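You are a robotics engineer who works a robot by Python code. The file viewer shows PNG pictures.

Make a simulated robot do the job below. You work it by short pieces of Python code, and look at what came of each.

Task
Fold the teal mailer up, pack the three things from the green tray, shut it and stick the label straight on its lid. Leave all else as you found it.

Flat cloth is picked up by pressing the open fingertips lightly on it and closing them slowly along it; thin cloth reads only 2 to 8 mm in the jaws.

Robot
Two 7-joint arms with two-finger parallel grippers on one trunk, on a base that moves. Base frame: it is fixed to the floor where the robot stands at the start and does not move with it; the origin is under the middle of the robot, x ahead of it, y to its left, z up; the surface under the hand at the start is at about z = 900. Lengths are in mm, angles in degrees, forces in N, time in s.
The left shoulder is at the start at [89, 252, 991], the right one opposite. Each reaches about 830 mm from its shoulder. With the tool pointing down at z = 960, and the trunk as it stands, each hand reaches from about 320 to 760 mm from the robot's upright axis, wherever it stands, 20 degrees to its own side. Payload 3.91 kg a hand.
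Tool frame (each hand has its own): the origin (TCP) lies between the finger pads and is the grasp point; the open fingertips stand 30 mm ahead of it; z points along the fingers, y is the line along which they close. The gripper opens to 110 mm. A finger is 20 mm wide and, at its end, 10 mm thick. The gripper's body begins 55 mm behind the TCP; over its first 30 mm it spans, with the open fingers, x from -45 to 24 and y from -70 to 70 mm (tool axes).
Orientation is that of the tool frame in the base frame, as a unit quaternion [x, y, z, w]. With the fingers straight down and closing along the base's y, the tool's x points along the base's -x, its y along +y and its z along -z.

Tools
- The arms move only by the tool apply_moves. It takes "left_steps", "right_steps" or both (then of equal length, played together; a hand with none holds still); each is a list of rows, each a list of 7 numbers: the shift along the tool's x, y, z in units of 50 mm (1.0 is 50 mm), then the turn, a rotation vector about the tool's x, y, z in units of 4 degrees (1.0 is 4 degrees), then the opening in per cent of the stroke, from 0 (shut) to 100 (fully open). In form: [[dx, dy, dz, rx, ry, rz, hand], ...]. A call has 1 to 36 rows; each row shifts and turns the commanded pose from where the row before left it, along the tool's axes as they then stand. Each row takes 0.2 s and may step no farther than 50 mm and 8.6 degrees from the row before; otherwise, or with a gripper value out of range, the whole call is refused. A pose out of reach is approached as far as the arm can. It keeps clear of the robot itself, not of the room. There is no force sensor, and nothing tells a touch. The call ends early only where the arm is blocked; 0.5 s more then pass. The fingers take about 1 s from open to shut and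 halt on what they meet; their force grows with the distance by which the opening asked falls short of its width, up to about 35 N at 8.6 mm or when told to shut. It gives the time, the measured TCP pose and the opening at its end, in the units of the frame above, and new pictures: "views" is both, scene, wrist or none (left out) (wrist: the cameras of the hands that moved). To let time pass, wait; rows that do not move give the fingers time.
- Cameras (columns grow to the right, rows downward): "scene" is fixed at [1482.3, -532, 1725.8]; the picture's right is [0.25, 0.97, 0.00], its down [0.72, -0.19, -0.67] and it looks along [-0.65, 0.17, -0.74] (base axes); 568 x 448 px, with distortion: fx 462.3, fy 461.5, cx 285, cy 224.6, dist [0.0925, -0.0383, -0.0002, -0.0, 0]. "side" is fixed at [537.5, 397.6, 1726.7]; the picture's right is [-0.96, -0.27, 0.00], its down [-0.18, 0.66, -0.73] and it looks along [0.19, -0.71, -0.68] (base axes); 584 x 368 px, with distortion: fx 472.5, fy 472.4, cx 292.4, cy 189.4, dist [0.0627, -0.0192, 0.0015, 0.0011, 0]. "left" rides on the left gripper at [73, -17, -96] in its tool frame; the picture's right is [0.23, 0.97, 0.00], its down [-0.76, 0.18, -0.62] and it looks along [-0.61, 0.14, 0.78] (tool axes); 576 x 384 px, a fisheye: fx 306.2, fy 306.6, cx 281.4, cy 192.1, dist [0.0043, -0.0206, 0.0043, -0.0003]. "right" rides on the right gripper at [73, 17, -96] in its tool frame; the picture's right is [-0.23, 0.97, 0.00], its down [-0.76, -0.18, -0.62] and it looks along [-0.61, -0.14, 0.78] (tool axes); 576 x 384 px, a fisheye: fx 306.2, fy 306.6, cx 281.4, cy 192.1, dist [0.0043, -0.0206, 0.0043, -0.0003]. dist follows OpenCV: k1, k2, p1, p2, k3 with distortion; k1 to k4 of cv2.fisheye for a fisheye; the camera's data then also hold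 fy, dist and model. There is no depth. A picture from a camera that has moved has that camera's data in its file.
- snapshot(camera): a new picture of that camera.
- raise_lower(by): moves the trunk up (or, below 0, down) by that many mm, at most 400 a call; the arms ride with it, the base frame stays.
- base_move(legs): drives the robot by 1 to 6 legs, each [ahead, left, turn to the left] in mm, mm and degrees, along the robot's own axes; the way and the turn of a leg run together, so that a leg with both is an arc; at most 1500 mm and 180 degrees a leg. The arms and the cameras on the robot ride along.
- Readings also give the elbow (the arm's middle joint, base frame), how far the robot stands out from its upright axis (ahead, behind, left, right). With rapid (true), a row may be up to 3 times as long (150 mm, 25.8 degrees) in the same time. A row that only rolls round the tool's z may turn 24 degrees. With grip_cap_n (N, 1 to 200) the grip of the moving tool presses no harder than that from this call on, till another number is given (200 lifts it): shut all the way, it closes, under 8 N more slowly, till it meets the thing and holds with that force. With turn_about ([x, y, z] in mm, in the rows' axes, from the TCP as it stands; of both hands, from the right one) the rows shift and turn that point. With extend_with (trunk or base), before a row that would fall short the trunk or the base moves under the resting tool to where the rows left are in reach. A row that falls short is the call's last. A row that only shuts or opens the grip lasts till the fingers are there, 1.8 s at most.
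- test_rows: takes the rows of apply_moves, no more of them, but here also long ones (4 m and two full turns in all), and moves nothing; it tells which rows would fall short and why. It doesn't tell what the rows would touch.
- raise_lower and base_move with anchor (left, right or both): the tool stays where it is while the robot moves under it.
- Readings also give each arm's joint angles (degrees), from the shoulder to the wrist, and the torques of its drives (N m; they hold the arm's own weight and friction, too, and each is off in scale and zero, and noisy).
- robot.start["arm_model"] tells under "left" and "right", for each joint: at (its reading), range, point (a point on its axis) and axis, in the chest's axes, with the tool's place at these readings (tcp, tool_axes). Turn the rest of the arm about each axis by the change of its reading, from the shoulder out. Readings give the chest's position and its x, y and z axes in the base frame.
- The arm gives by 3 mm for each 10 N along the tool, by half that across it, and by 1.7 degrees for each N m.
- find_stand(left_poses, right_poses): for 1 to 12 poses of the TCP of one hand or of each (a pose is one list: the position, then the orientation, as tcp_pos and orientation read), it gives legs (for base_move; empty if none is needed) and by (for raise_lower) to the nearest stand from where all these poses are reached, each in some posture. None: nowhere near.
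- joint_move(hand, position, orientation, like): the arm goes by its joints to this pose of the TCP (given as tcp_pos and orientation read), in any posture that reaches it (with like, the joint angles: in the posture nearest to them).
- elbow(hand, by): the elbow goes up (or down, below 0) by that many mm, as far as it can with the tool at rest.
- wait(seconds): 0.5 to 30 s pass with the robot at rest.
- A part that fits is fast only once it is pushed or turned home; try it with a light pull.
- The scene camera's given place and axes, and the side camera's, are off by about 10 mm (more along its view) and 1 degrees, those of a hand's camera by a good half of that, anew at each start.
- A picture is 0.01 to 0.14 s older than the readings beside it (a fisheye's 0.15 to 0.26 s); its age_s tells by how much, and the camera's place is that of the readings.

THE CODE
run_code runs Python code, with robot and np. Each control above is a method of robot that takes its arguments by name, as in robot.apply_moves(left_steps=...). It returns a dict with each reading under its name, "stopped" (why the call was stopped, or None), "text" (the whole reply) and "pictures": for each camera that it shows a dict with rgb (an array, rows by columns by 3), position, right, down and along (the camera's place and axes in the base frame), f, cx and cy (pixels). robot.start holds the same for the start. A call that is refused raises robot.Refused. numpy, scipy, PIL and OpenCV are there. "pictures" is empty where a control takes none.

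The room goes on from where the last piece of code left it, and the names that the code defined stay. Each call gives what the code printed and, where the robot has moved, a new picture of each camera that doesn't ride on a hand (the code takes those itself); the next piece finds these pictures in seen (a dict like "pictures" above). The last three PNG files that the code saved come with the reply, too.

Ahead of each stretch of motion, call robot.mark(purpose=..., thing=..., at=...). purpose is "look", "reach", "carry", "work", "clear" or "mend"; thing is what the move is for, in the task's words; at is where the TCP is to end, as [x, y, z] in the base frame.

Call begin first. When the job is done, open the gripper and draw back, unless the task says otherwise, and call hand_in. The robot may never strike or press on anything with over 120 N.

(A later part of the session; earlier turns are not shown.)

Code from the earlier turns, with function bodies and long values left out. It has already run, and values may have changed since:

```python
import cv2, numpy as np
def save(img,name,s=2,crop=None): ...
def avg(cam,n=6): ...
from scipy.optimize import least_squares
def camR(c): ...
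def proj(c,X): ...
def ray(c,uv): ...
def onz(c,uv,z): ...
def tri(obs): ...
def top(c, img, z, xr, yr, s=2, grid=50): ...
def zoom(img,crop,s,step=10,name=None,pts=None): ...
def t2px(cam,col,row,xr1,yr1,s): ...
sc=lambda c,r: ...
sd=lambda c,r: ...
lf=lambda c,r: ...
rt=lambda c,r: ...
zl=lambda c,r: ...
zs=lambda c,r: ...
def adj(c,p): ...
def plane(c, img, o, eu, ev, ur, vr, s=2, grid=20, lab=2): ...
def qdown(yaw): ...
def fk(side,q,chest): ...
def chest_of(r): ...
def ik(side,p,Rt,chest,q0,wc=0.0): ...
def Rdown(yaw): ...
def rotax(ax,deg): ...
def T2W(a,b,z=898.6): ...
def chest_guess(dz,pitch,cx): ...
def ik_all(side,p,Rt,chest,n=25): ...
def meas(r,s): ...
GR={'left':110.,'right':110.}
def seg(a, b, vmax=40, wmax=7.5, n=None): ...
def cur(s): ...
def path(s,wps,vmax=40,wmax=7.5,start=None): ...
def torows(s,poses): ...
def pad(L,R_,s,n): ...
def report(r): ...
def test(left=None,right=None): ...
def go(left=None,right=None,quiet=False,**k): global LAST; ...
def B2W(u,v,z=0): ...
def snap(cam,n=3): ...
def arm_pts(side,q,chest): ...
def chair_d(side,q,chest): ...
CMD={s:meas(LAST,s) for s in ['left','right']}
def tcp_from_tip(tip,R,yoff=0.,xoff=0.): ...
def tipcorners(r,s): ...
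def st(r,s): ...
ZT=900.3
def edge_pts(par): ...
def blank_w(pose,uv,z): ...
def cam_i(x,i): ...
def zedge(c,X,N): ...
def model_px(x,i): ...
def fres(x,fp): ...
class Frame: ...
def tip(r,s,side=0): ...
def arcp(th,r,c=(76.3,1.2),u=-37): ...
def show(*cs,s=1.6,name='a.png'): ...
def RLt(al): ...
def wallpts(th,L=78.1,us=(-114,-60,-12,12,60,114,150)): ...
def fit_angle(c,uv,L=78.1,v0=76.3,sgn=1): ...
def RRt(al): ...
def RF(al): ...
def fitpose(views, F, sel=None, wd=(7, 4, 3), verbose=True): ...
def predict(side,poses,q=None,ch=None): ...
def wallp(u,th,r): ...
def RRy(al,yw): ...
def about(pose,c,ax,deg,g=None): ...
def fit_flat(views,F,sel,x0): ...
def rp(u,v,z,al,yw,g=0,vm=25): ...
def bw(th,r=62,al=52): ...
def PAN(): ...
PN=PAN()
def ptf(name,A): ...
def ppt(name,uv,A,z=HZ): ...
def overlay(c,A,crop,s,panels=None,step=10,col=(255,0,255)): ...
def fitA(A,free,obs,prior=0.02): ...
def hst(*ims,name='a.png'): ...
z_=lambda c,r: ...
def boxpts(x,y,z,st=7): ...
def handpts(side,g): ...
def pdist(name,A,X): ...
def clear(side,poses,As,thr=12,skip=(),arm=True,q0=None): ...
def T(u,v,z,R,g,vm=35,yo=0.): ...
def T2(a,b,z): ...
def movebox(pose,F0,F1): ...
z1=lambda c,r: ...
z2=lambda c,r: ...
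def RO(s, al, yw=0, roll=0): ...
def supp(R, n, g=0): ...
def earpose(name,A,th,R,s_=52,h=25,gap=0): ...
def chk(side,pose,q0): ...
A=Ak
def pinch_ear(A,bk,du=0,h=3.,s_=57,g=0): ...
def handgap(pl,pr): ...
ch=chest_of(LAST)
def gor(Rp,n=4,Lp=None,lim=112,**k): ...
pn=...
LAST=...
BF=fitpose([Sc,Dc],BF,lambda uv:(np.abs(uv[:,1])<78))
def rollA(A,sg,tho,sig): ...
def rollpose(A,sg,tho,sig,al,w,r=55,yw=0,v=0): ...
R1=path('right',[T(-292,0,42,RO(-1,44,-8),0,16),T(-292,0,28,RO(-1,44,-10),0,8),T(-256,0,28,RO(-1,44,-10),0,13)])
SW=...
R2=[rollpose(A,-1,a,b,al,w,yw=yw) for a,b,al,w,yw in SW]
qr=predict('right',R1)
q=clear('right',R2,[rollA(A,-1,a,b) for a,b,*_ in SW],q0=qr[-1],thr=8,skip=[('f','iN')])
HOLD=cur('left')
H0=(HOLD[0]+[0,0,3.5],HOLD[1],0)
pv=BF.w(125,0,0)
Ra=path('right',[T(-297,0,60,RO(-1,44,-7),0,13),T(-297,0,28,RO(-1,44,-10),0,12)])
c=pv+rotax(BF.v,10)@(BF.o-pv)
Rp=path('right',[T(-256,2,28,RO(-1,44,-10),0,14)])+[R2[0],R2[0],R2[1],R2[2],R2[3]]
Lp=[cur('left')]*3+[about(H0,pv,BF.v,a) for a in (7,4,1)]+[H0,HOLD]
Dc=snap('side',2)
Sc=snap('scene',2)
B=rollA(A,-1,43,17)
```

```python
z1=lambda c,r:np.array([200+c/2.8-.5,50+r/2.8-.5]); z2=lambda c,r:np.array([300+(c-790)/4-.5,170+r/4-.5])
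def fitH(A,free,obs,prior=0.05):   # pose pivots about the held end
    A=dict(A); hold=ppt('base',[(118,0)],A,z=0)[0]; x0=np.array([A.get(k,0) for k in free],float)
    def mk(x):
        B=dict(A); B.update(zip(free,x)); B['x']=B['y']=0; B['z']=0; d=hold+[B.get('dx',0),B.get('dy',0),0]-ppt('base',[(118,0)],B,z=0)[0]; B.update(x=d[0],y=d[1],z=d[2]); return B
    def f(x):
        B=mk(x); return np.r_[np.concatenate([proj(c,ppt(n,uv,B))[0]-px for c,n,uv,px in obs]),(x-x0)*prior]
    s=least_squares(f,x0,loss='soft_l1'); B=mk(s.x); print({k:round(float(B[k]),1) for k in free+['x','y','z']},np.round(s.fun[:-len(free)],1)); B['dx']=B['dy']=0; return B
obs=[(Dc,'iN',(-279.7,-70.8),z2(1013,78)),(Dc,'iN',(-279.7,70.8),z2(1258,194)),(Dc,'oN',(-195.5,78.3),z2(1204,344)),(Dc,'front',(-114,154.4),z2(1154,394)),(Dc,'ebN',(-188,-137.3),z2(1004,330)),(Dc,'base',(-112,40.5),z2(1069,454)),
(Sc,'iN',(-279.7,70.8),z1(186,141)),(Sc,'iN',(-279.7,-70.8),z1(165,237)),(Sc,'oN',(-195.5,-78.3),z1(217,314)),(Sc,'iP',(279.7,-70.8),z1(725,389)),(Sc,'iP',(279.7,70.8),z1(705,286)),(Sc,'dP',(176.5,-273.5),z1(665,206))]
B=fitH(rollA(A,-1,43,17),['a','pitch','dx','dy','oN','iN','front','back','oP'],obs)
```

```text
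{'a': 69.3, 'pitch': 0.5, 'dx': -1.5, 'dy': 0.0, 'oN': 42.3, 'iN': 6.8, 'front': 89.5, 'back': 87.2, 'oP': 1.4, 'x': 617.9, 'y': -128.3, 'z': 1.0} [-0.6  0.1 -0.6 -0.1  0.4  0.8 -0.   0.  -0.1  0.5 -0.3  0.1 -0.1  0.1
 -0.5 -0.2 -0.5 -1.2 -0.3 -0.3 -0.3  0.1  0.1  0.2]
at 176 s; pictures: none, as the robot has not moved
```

```python
BF=Frame(B['x'],B['y'],B['a']); A.update(x=BF.x,y=BF.y,a=BF.a,front=89.5,back=87); RA=Rdown(BF.a); RB=Rdown(BF.a-90)
R2=[rollpose(A,-1,a,b,al,w,yw=yw) for a,b,al,w,yw in SW]
Rp=R2[4:]
robot.mark(purpose='work',thing='teal mailer, roll the right end wall',at=[float(a) for a in Rp[-1][0]])
go(None,Rp)
def look(B,side='right',n='N',crop=(100,0,476,280)):
    global Hc,Dc,Sc
    Hc=snap(side,1); Dc=snap('side',2); Sc=snap('scene',2); pn=['base','front','back','ef'+n,'eb'+n,'o'+n,'s'+n,'i'+n]
    hst(zoom(Hc['rgb'],crop,2.2,20),overlay(Hc,B,crop,2.2,step=20,panels=pn))
    hst(overlay(Sc,B,(250,80,350,200) if n=='N' else (350,80,470,210),4.5,panels=pn),zoom(Dc['rgb'],(300,200,440,330) if n=='N' else (200,240,360,368),4.2),name='b.png')
look(rollA(A,-1,90,63))
```

```text
left at [659.4 -21.9 933.8] err [0.4 0.2 6. ] [-0.  -0.2  0.2] open 2.8 q [ 106.   35.  -96.  104.  -96.   82. -110.]
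right at [ 578.6 -239.6 1012.9] err [ 2.3 -1.3  1.4] [-0.1 -0.3 -0. ] open 78.1 q [ 125.   40. -112.  105.  119.  -47.   50.]
at 178 s; pictures: scene, side, a.png, b.png
```

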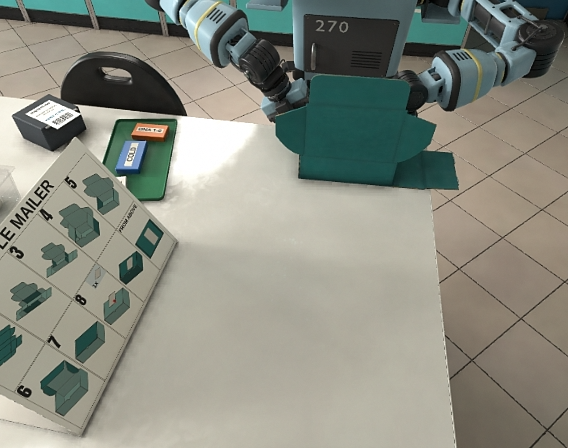

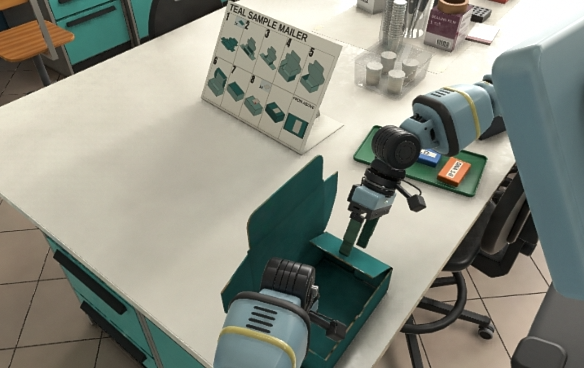

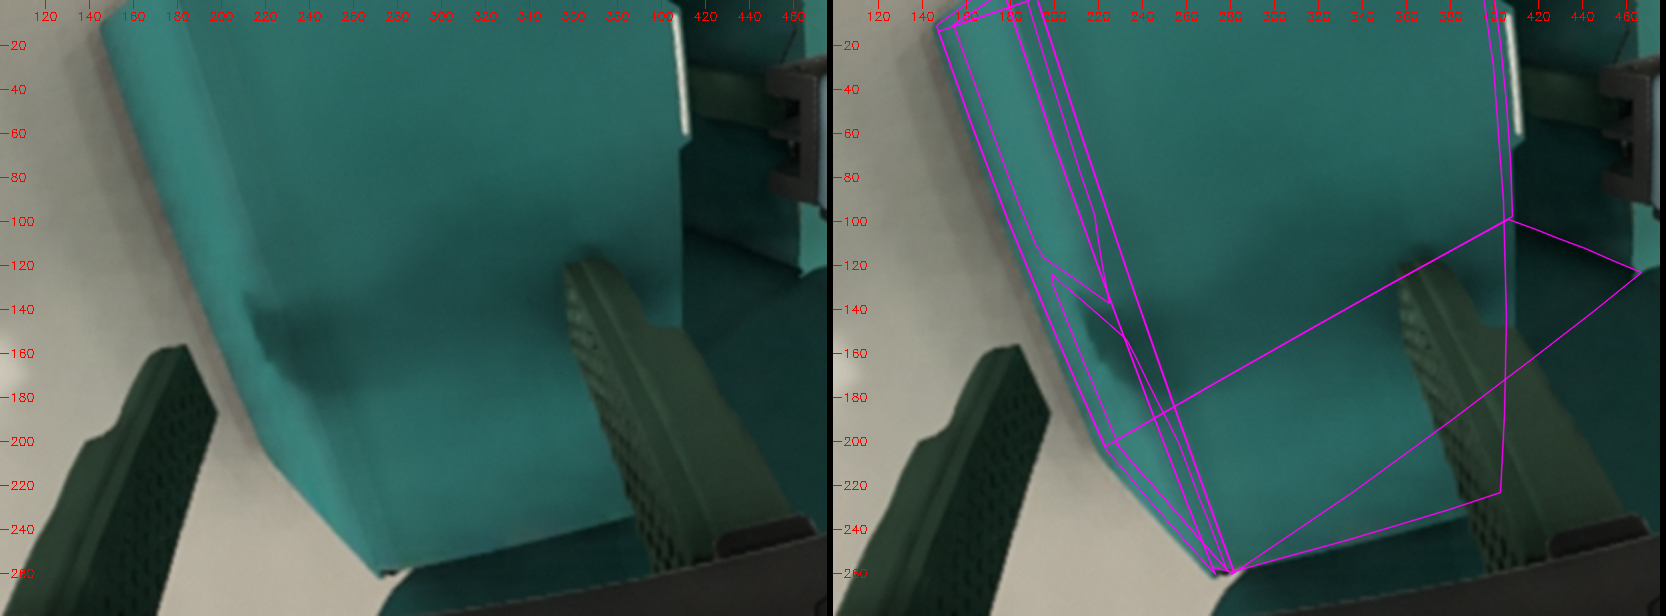

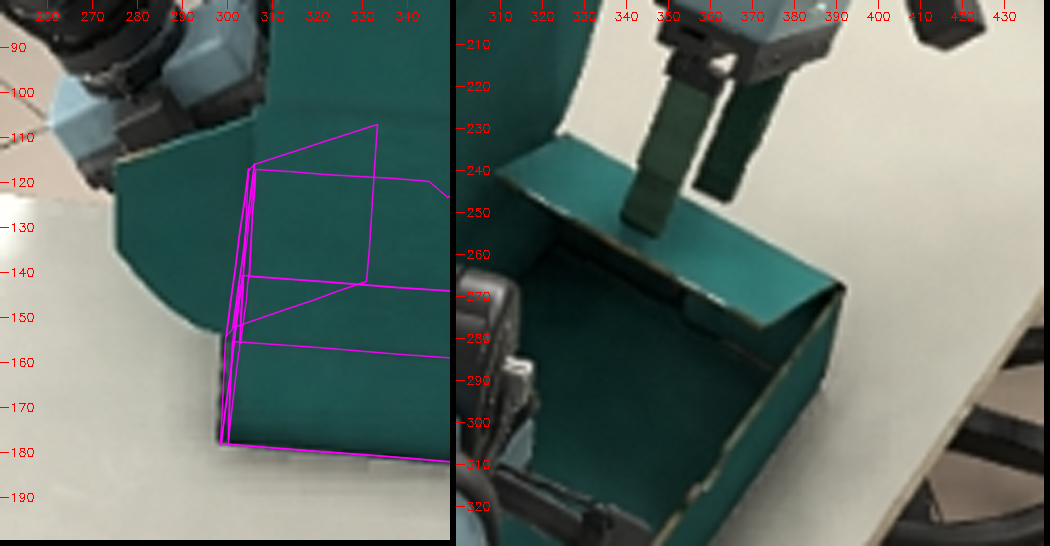

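```python
import inspect
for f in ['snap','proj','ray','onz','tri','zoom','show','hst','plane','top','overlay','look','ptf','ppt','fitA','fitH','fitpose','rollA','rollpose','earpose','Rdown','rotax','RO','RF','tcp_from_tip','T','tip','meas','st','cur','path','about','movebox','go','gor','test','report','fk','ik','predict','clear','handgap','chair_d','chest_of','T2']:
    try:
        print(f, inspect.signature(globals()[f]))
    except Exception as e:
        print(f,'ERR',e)
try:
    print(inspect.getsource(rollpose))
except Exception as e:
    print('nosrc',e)
print(A)
print(PN)
print(CMD, GR)
print(SW)
```

```text
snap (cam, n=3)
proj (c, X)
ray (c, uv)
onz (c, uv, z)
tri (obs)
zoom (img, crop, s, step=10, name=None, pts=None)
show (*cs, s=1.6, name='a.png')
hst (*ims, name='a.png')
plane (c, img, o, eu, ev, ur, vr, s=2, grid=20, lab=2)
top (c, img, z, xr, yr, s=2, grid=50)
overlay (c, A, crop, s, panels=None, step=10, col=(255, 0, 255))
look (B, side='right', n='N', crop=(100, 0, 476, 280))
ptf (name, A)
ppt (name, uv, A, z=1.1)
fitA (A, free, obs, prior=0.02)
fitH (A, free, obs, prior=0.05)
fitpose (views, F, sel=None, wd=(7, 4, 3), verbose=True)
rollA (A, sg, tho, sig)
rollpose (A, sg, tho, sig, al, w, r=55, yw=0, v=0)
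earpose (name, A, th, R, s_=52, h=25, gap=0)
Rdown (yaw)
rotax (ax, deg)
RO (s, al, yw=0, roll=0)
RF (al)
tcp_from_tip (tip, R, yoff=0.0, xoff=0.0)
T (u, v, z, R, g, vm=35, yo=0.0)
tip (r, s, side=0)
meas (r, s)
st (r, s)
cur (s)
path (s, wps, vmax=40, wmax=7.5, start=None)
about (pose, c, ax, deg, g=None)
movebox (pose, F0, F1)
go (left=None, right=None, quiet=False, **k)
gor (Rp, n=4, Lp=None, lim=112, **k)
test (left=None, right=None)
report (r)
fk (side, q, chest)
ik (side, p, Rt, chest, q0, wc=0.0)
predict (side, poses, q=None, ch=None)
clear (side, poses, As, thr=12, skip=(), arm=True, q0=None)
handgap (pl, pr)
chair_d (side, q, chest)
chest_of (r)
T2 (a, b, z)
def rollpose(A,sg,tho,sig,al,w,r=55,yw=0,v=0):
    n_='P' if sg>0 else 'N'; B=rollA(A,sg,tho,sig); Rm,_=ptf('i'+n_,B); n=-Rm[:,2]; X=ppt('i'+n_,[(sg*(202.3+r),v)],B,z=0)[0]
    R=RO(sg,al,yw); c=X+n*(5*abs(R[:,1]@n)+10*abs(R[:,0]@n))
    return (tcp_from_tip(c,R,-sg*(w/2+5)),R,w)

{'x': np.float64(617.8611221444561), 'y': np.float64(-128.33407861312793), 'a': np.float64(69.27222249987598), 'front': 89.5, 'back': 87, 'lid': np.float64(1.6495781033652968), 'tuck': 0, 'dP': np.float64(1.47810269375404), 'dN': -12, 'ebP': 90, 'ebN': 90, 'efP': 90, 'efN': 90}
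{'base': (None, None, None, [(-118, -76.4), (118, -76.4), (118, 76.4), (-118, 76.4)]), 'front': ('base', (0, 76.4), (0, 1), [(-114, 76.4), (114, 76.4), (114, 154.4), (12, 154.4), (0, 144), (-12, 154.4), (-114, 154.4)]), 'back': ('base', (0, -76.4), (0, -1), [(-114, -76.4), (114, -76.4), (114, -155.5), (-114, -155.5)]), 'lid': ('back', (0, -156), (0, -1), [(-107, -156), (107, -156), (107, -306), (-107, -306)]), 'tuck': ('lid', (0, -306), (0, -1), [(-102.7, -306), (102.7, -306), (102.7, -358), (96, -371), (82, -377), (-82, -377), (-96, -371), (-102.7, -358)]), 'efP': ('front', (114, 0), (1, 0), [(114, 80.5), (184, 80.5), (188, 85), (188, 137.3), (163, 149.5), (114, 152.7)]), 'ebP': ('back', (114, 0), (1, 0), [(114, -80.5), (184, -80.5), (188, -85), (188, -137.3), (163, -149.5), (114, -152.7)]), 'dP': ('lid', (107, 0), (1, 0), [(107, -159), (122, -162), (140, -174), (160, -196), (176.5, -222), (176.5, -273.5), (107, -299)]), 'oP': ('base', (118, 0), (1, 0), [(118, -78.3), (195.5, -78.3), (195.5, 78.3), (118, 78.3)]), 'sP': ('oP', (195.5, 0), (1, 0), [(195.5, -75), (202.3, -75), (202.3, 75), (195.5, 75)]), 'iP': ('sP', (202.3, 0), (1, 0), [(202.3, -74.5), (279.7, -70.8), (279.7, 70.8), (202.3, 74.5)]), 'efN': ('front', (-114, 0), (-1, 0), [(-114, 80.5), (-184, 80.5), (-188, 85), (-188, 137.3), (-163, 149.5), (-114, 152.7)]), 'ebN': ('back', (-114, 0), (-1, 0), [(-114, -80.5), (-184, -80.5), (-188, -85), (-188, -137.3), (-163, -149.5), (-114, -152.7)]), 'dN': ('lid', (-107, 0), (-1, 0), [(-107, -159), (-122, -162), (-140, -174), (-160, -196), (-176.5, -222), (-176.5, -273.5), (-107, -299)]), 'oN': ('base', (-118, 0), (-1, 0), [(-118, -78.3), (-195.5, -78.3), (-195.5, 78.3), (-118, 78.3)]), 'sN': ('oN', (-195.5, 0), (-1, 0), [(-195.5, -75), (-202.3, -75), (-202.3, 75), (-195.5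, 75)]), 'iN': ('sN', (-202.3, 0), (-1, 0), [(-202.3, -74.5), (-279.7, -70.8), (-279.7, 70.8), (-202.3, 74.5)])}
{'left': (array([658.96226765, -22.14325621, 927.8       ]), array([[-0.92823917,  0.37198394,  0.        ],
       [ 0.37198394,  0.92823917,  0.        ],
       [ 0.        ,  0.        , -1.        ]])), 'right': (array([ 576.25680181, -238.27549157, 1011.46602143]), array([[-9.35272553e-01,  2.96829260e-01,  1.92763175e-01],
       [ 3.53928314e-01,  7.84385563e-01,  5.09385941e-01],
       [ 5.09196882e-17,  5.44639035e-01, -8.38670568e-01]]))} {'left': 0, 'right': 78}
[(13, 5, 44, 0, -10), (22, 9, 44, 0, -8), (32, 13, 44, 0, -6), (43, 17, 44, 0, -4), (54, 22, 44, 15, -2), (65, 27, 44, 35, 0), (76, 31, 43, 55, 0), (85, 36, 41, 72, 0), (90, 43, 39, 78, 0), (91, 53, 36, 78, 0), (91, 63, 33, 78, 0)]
at 178 s; pictures: none, as the robot has not moved
```

```python
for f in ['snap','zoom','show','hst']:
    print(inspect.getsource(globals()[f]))
B=rollA(A,-1,91,63)
look(B)
Lc=snap('left',1)
show(Sc,Dc,name='c.png')
```

```text
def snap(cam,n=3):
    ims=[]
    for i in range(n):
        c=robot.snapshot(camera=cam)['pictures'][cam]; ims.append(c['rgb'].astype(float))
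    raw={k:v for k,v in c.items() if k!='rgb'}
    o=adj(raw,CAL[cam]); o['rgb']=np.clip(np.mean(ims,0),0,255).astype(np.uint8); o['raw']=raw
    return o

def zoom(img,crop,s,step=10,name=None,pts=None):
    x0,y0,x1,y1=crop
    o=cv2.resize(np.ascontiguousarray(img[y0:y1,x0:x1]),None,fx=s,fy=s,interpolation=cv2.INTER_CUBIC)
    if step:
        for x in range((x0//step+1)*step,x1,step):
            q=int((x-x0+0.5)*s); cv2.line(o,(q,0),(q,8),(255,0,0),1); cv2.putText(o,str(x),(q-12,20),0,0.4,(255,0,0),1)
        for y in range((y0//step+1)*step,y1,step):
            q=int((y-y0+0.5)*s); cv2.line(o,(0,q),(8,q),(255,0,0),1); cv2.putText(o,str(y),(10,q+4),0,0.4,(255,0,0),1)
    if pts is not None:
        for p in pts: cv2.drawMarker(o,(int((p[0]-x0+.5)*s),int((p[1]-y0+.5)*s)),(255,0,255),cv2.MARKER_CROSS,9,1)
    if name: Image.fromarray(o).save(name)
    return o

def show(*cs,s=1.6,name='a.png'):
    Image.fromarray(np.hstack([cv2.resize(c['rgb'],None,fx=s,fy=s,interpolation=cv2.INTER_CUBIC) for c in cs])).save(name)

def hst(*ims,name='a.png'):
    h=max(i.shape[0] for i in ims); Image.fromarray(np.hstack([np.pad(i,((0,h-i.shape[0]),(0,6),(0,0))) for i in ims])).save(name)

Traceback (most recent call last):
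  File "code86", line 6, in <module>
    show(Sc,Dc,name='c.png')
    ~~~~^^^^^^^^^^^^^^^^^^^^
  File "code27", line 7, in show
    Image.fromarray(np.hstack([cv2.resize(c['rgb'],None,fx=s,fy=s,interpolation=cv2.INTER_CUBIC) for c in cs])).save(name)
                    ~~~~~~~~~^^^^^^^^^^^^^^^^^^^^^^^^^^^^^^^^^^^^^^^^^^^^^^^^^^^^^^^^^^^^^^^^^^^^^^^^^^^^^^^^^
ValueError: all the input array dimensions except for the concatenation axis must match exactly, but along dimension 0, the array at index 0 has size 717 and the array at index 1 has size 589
at 178 s; pictures: a.png, b.png
```

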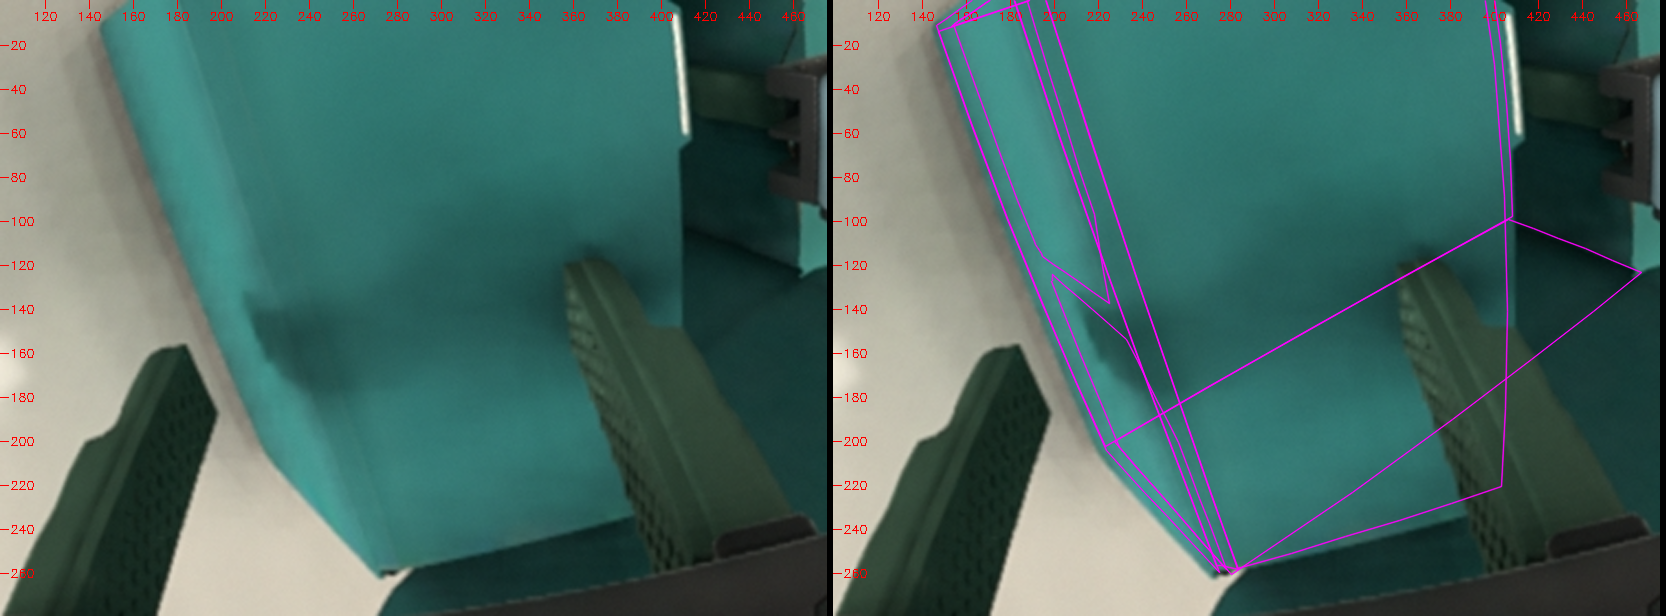

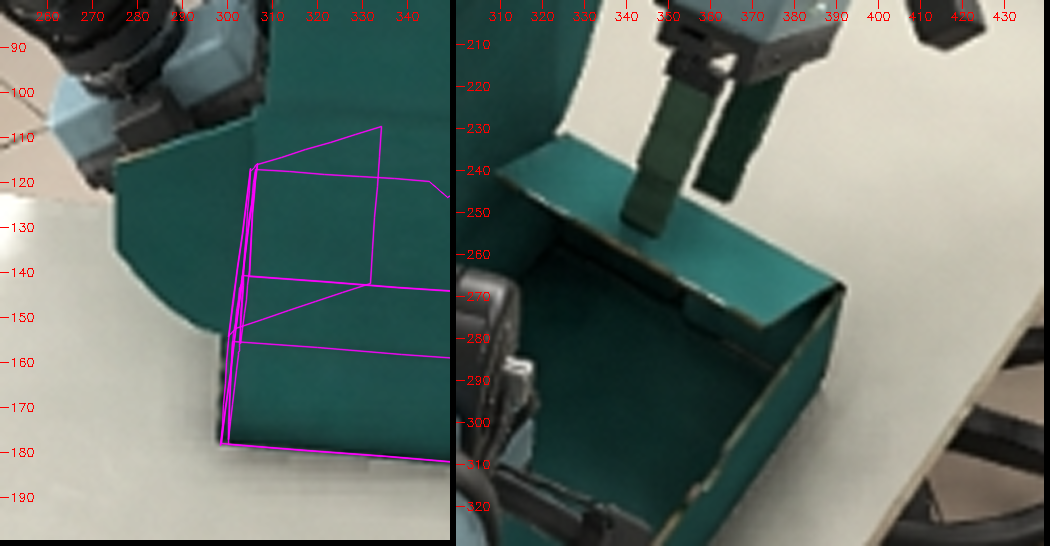

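```python
from scipy.optimize import brentq
def padinfo(P,sg):
    p,R,w=P
    # outer pad line (from tip back 60mm), in box coords
    o=[BF.b(p+R@np.array([0,sg*w/2,z])) for z in (30,-40)]
    i=[BF.b(p+R@np.array([0,-sg*w/2,z])) for z in (30,-40)]
    return np.array(o),np.array(i)
def outgap(P,sg):
    o,_=padinfo(P,sg); L=np.linspace(o[0],o[1],71); L=L[L[:,2]<80]
    return (sg*L[:,0]).min()-119.1 if len(L) else 99
print(BF.b(CMD['right'][0]), BF.b(meas(LAST,'right')[0]))
print(np.round(padinfo(cur('right'),-1),1), outgap(cur('right'),-1))
def rp(sg,sig,al,gap,r=55,tho=90):
    w=brentq(lambda w:outgap(rollpose(A,sg,tho,sig,al,w,r),sg)-gap,0,108) if outgap(rollpose(A,sg,tho,sig,al,0,r),sg)<gap else 0
    return rollpose(A,sg,tho,sig,al,w,r)
for sig,al,gap,r in [(72,29,8,55),(81,25,3,55),(90,20,1,55),(100,16,0,55),(110,12,0,55),(120,8,0,55),(130,5,0,55),(140,2,0,55),(150,0,0,55),(160,0,0,55),(170,0,0,55),(180,0,0,55)]:
    try:
        P=rp(-1,sig,al,gap,r); o,i=padinfo(P,-1); print(sig,al,'w',round(P[2],1),'tcp',np.round(BF.b(P[0]),1),'outer tip',np.round(o[0],1),'inner tip',np.round(i[0],1))
    except Exception as e: print(sig,e)
```

```text
[-1.17550133e+02 -1.19949825e-14  1.11166021e+02] [-117.95958513   -2.66030999  112.6       ]
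[[[-133.9   -0.    64.8]
  [-172.    -0.   123.5]]

 [[ -68.5    0.   107.2]
  [-106.6    0.   166. ]]] 14.819114037970877
72 29 w 0 tcp [-81.2   0.  126.9] outer tip [-66.7   0.  100.6] inner tip [-66.7   0.  100.6]
81 25 w 0 tcp [-76.9   0.  119.9] outer tip [-64.2   0.   92.7] inner tip [-64.2   0.   92.7]
90 20 w 0 tcp [-73.2   0.  112.7] outer tip [-62.9   0.   84.5] inner tip [-62.9   0.   84.5]
100 16 w 58.5 tcp [-99.2  -0.   96.1] outer tip [-119.1    0.    59.2] inner tip [-62.9   0.   75.3]
110 12 w 56.0 tcp [-98.   -0.   89.7] outer tip [-119.1   -0.    54.5] inner tip [-64.4  -0.   66.2]
120 8 w 52.3 tcp [-97.4   0.   83.5] outer tip [-119.1    0.    50.1] inner tip [-67.3   0.   57.4]
130 5 w 47.6 tcp [-98.   0.  77.] outer tip [-119.1    0.    45.1] inner tip [-71.7  -0.   49.2]
140 2 w 41.7 tcp [-99.3  -0.   71.1] outer tip [-119.1    0.    40.4] inner tip [-77.4   0.   41.9]
150 0 w 34.9 tcp [-101.7    0.    65.4] outer tip [-119.1    0.    35.4] inner tip [-84.2   0.   35.4]
160 0 w 27.1 tcp [-105.6    0.    60.1] outer tip [-119.1    0.    30.1] inner tip [-92.    0.   30.1]
170 0 w 18.4 tcp [-109.9   -0.    56.1] outer tip [-119.1   -0.    26.1] inner tip [-100.7   -0.    26.1]
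180 0 w 9.0 tcp [-114.6    0.    53.6] outer tip [-119.1    0.    23.6] inner tip [-110.1    0.    23.6]
at 178 s; pictures: none, as the robot has not moved
```

```python
def rp(sg,sig,al,gap,r=55,tho=90):
    ws=np.arange(108,-0.1,-0.1); best=108
    for w in ws:
        g=outgap(rollpose(A,sg,tho,sig,al,w,r),sg)
        if g<gap or g==99: break
        best=w
    return rollpose(A,sg,tho,sig,al,round(best,1),r)
S2=[(72,29,8,55),(81,25,3,55),(90,20,0.5,55),(100,16,0,55),(110,12,0,55),(120,8,0,55),(130,5,0,55)]
Rp=[rp(-1,*s) for s in S2]
for s,P in zip(S2,Rp): o,i=padinfo(P,-1); print(s,P[2],np.round(BF.b(P[0]),1),np.round(o[0],1),np.round(i[0],1))
qs=clear('right',Rp,[rollA(A,-1,90,s[0]) for s in S2],thr=6,skip=[('f','iN'),('f','oN'),('f','sN')])
print([round(chair_d('right',q,chest_of(LAST))) for q in qs],[handgap(cur('left'),P) for P in Rp])
```

```text
(72, 29, 8, 55) 69.1 [-111.5    0.   110.1] [-127.1    0.    67.1] [-66.7   0.  100.6]
(81, 25, 3, 55) 64.0 [-105.9    0.   106.4] [-122.2    0.    65.7] [-64.2   0.   92.7]
(90, 20, 0.5, 55) 60.4 [-101.5    0.   102.4] [-119.6    0.    63.9] [-62.9   0.   84.5]
(100, 16, 0, 55) 58.6 [-99.3  -0.   96. ] [-119.2   -0.    59.1] [-62.9  -0.   75.3]
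(110, 12, 0, 55) 56.0 [-98.   -0.   89.7] [-119.1   -0.    54.5] [-64.4  -0.   66.2]
(120, 8, 0, 55) 52.3 [-97.4   0.   83.5] [-119.1    0.    50.1] [-67.3  -0.   57.4]
(130, 5, 0, 55) 47.6 [-98.   0.  77.] [-119.1    0.    45.1] [-71.7   0.   49.2]
2 [('f-', 'efN', 5), ('f-', 'ebN', 5)]
3 [('f-', 'efN', 4), ('f-', 'ebN', 4)]
4 [('f-', 'efN', 4), ('f-', 'ebN', 4)]
5 [('f-', 'efN', 4), ('f-', 'ebN', 4)]
6 [('f-', 'efN', 4), ('f-', 'ebN', 4)]
[259, 276, 295, 307, 315, 322, 327] [115, 112, 110, 110, 112, 106, 103]
at 178 s; pictures: none, as the robot has not moved
```

```python
S2=[(72,29,8,55),(81,25,3,55),(90,20,0.5,55),(106,13.5,0,55),(120,8,0,55),(130,5,0,55)]
Rp=[rp(-1,*s) for s in S2]; print([p[2] for p in Rp])
robot.mark(purpose='work',thing='teal mailer: roll the right inner end wall in',at=[float(x) for x in Rp[-1][0]])
r=go(None,Rp)
B=rollA(A,-1,90,130); look(B,crop=(100,40,476,320))
```

```text
[np.float64(69.1), np.float64(64.0), np.float64(60.4), np.float64(57.1), np.float64(52.3), np.float64(47.6)]
left at [659.5 -21.8 933.7] err [0.5 0.3 5.9] [-0.2 -0.2  0.3] open 2.8 q [ 107.   35.  -96.  104.  -96.   82. -110.]
right at [ 584.5 -219.5  979.6] err [1.3 0.5 2.3] [-0.  -0.2 -0.3] open 47.6 q [ 133.   20. -122.   99.  110.  -59.   67.]
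at 179 s; pictures: scene, side, a.png, b.png
```

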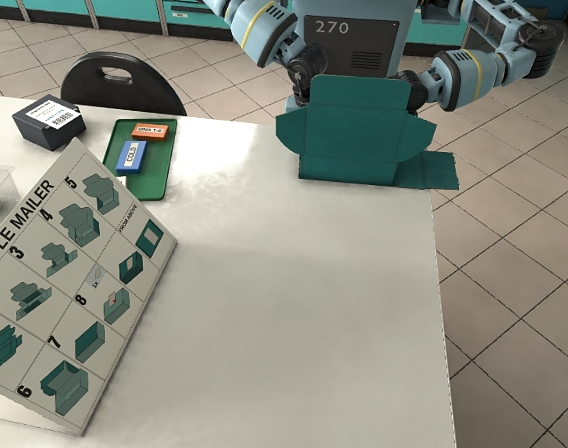

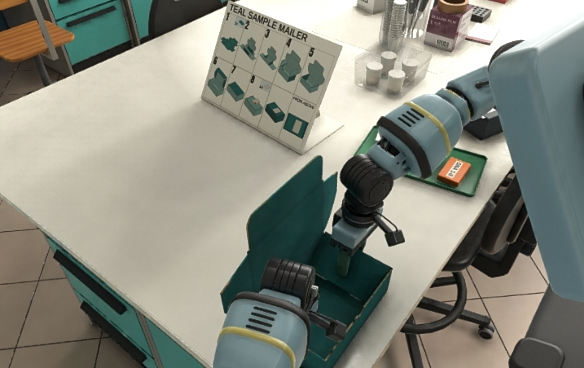

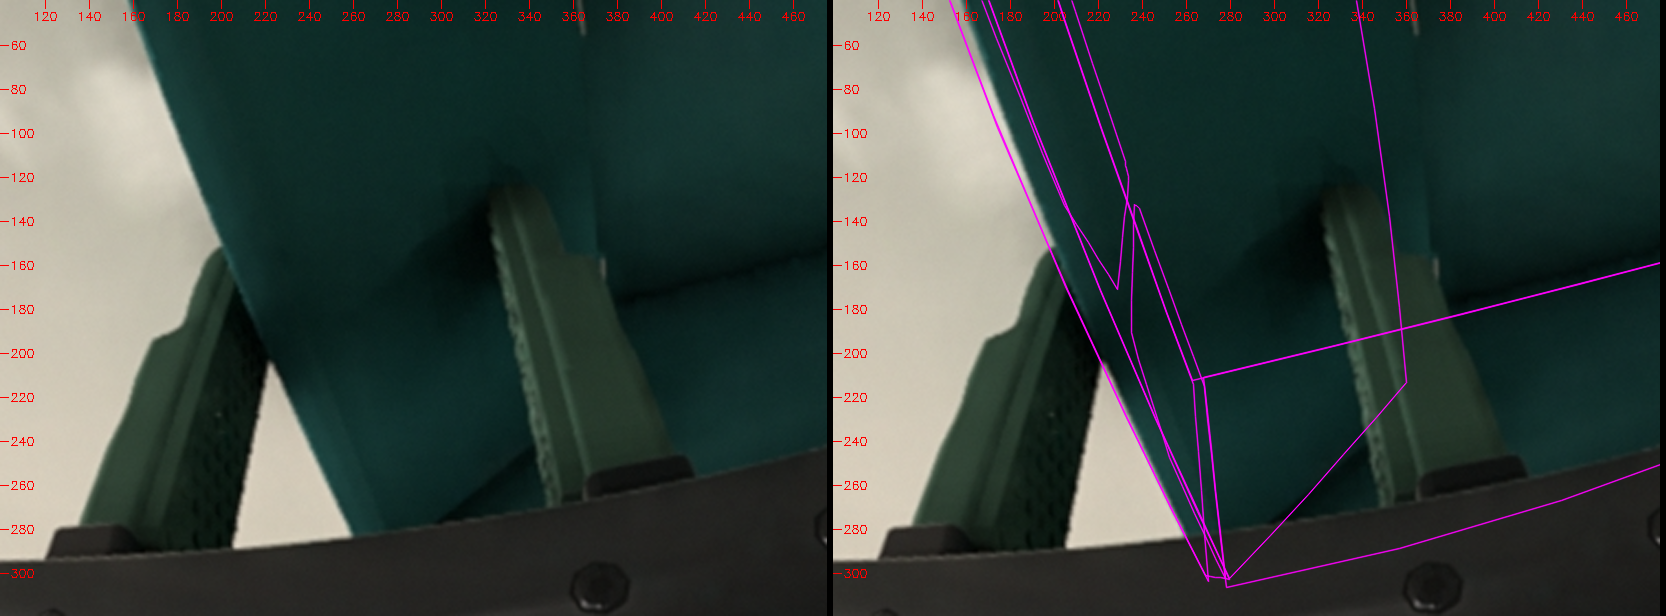

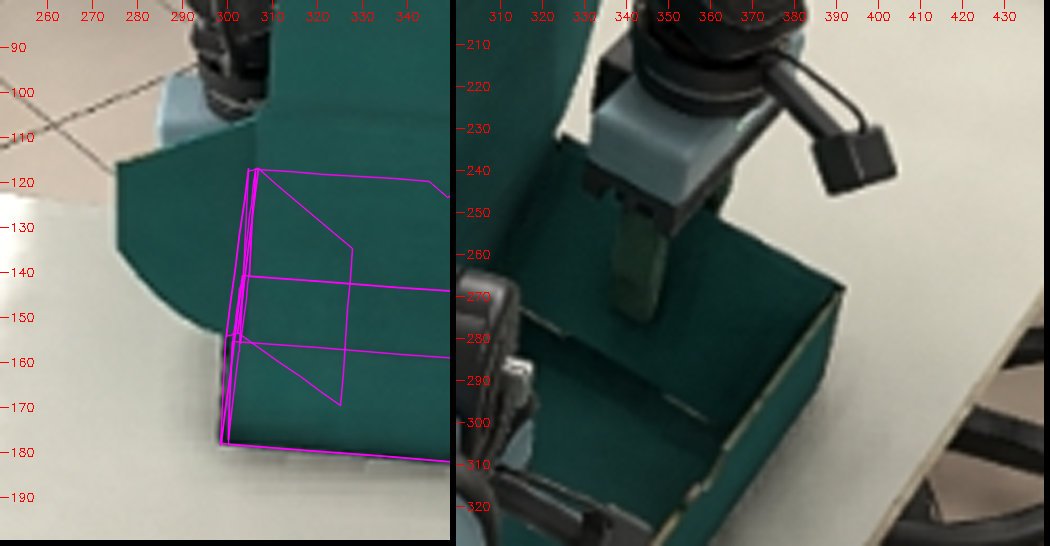

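```python
Rp=[rp(-1,140,2,0),rp(-1,150,0,0)]
def pinchw(sg,w,z,du=0,v=0): return (tcp_from_tip(BF.w(sg*(119.1-max(w,8.6)/2+du),v,z),RB),RB,w)
Rp+=[pinchw(-1,28,30),pinchw(-1,21,29),pinchw(-1,15,29),pinchw(-1,10,29),pinchw(-1,0,29)]
robot.mark(purpose='work',thing='teal mailer: press the right inner end wall against the ears',at=[float(x) for x in Rp[-1][0]])
r=go(None,Rp,grip_cap_n=30)
B=rollA(A,-1,90,180); look(B,crop=(100,40,476,320)); print(st(r,'right'))
```

```text
left at [659.3 -21.7 933.7] err [0.3 0.4 5.9] [-0.2 -0.2  0.3] open 2.8 q [ 107.   35.  -96.  104.  -96.   82. -110.]
right at [ 579.9 -232.8  963.3] err [2.7 2.9 4. ] [ 1.2 -0.7 -0.1] open 19.6 q [ 132.   19. -124.   99.  108.  -60.   68.]
(array([ 579.9, -232.8,  963.3]), array([2.7, 2.9, 4. ]), array([14.4,  1.7,  2.4, -1.9, -0.6, -1.5, -0.1]))
at 181 s; pictures: scene, side, a.png, b.png
```

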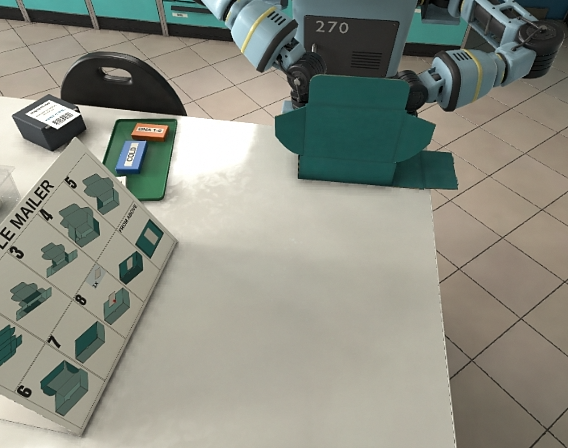

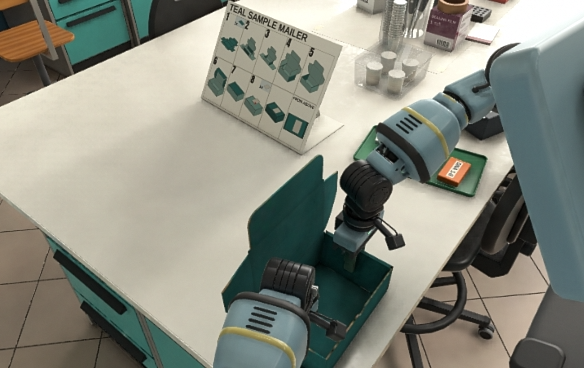

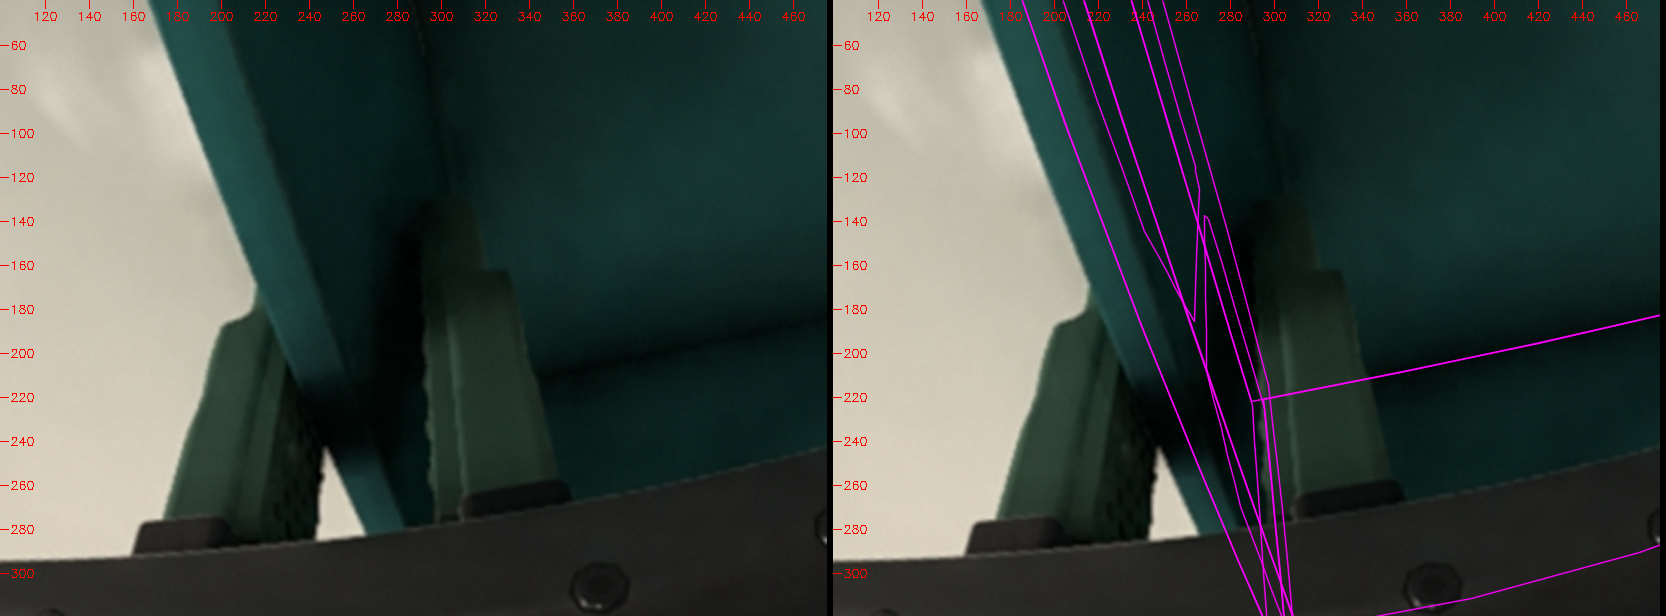

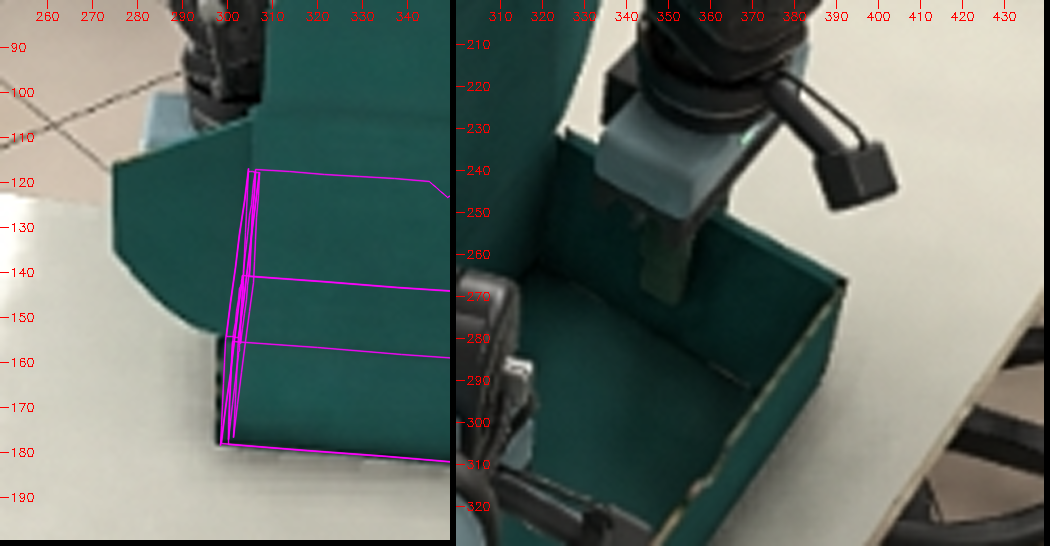

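```python
def pw(sg,uc,z,w,v=0): return (tcp_from_tip(BF.w(sg*uc,v,z),RB),RB,w)
Rp=[pw(-1,109,31,28),pw(-1,105,29,35),pw(-1,104,21,35),pw(-1,104,12,35),pw(-1,104,5,35),pw(-1,105,4,30),pw(-1,107,4,20),pw(-1,110,4,10),pw(-1,112,4,0)]
clear('right',Rp,rollA(A,-1,90,170),thr=6,skip=[('f',n) for n in ('iN','oN','sN','base','efN','ebN')])
robot.mark(purpose='work',thing='teal mailer: press the foot of the right inner end wall out to the slots',at=[float(x) for x in Rp[-1][0]])
r=go(None,Rp,grip_cap_n=200)
B=rollA(A,-1,90,180); look(B,crop=(100,40,476,320)); print(st(r,'right'))
```

```text
left at [660.  -21.4 933.7] err [1.  0.7 5.9] [-0.2 -0.2  0.3] open 2.8 q [ 106.   35.  -97.  103.  -96.   82. -110.]
right at [ 580.  -235.5  938.4] err [ 1.8 -2.4  4.1] [-0.3 -0.2 -0.1] open 8.8 q [ 128.   17. -126.   97.  106.  -59.   69.]
(array([ 580. , -235.5,  938.4]), array([ 1.8, -2.4,  4.1]), array([14. , -0.7,  7. , -0.7,  0.3,  1.1,  0. ]))
at 183 s; pictures: scene, side, a.png, b.png
```

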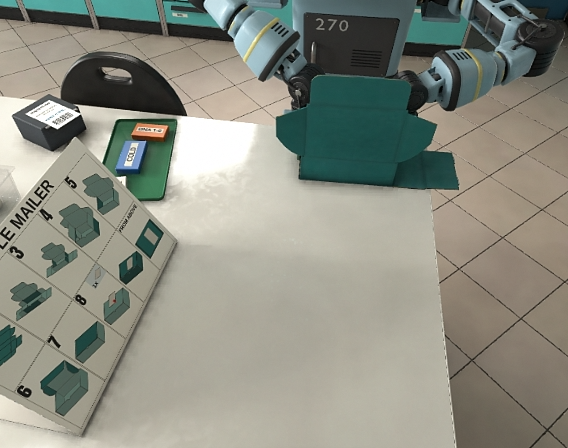

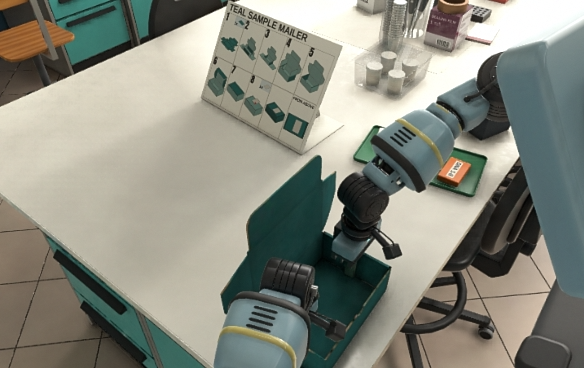

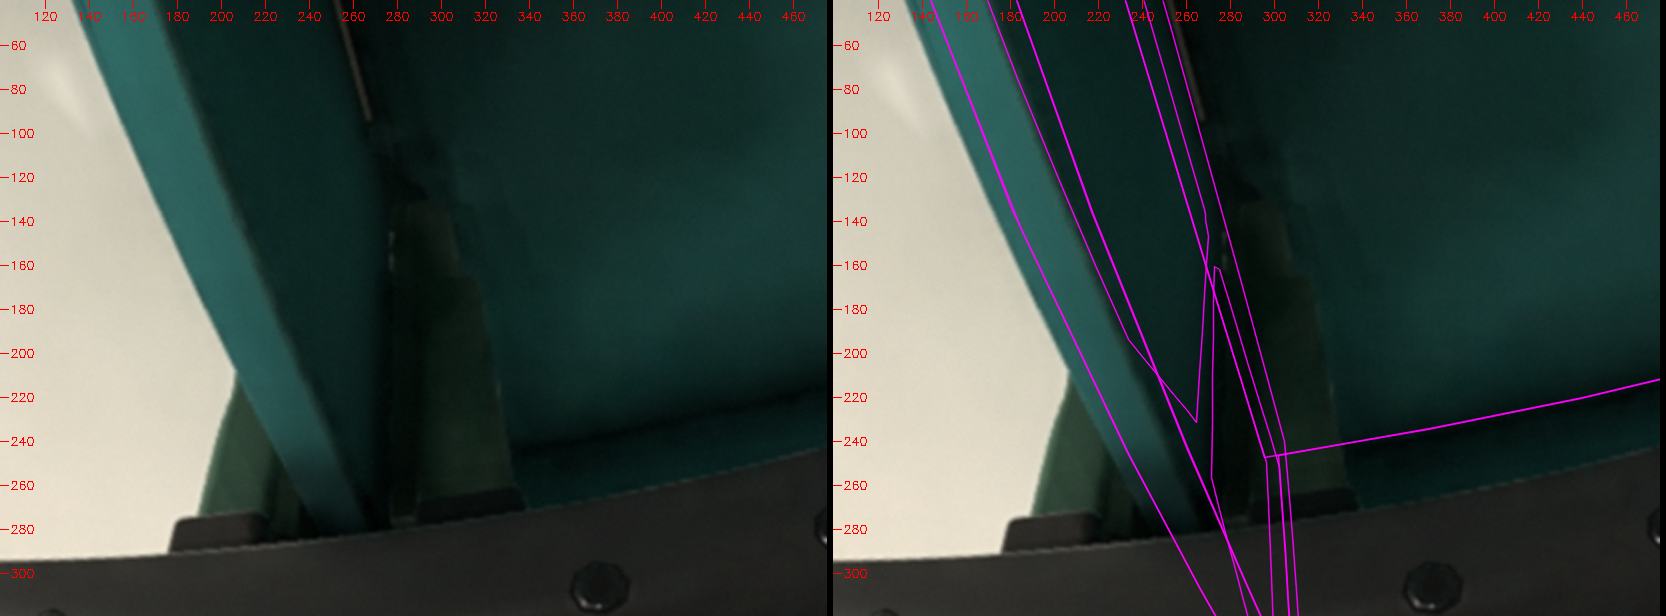

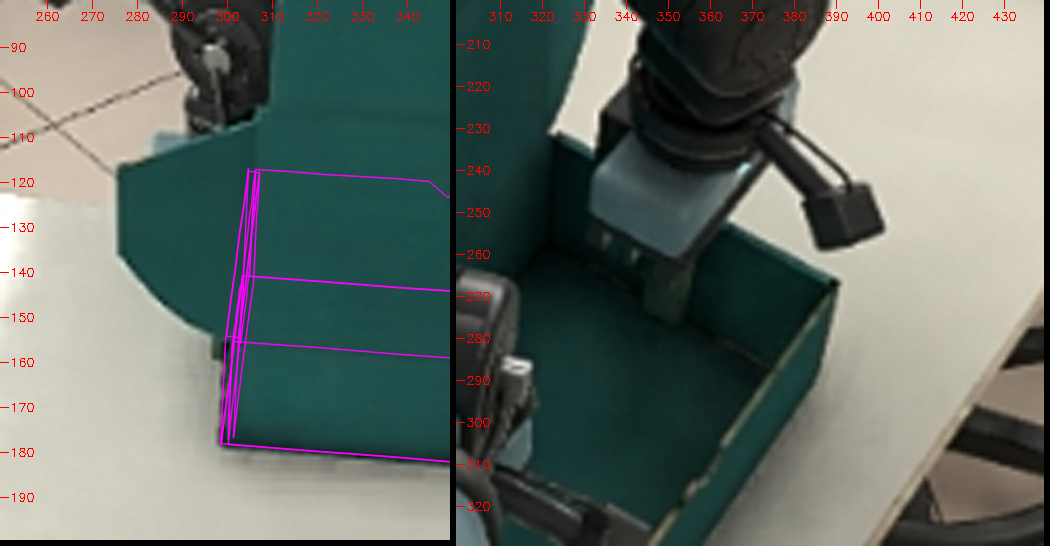

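```python
def bright(img,g=0.5,k=1.0): return np.clip(255*k*(img/255.)**g,0,255).astype(np.uint8)
Hc=snap('right',6); Dc=snap('side',6); Lc=snap('left',4)
hst(zoom(bright(Hc['rgb'],0.5,1.3),(110,0,400,290),3.2,20),zoom(bright(Dc['rgb'],0.5,1.2),(310,220,400,310),10))
hst(zoom(bright(Lc['rgb'],0.6,1.1),(0,0,576,384),2.2,40),name='b.png')
```

```text
at 183 s; pictures: a.png, b.png
```

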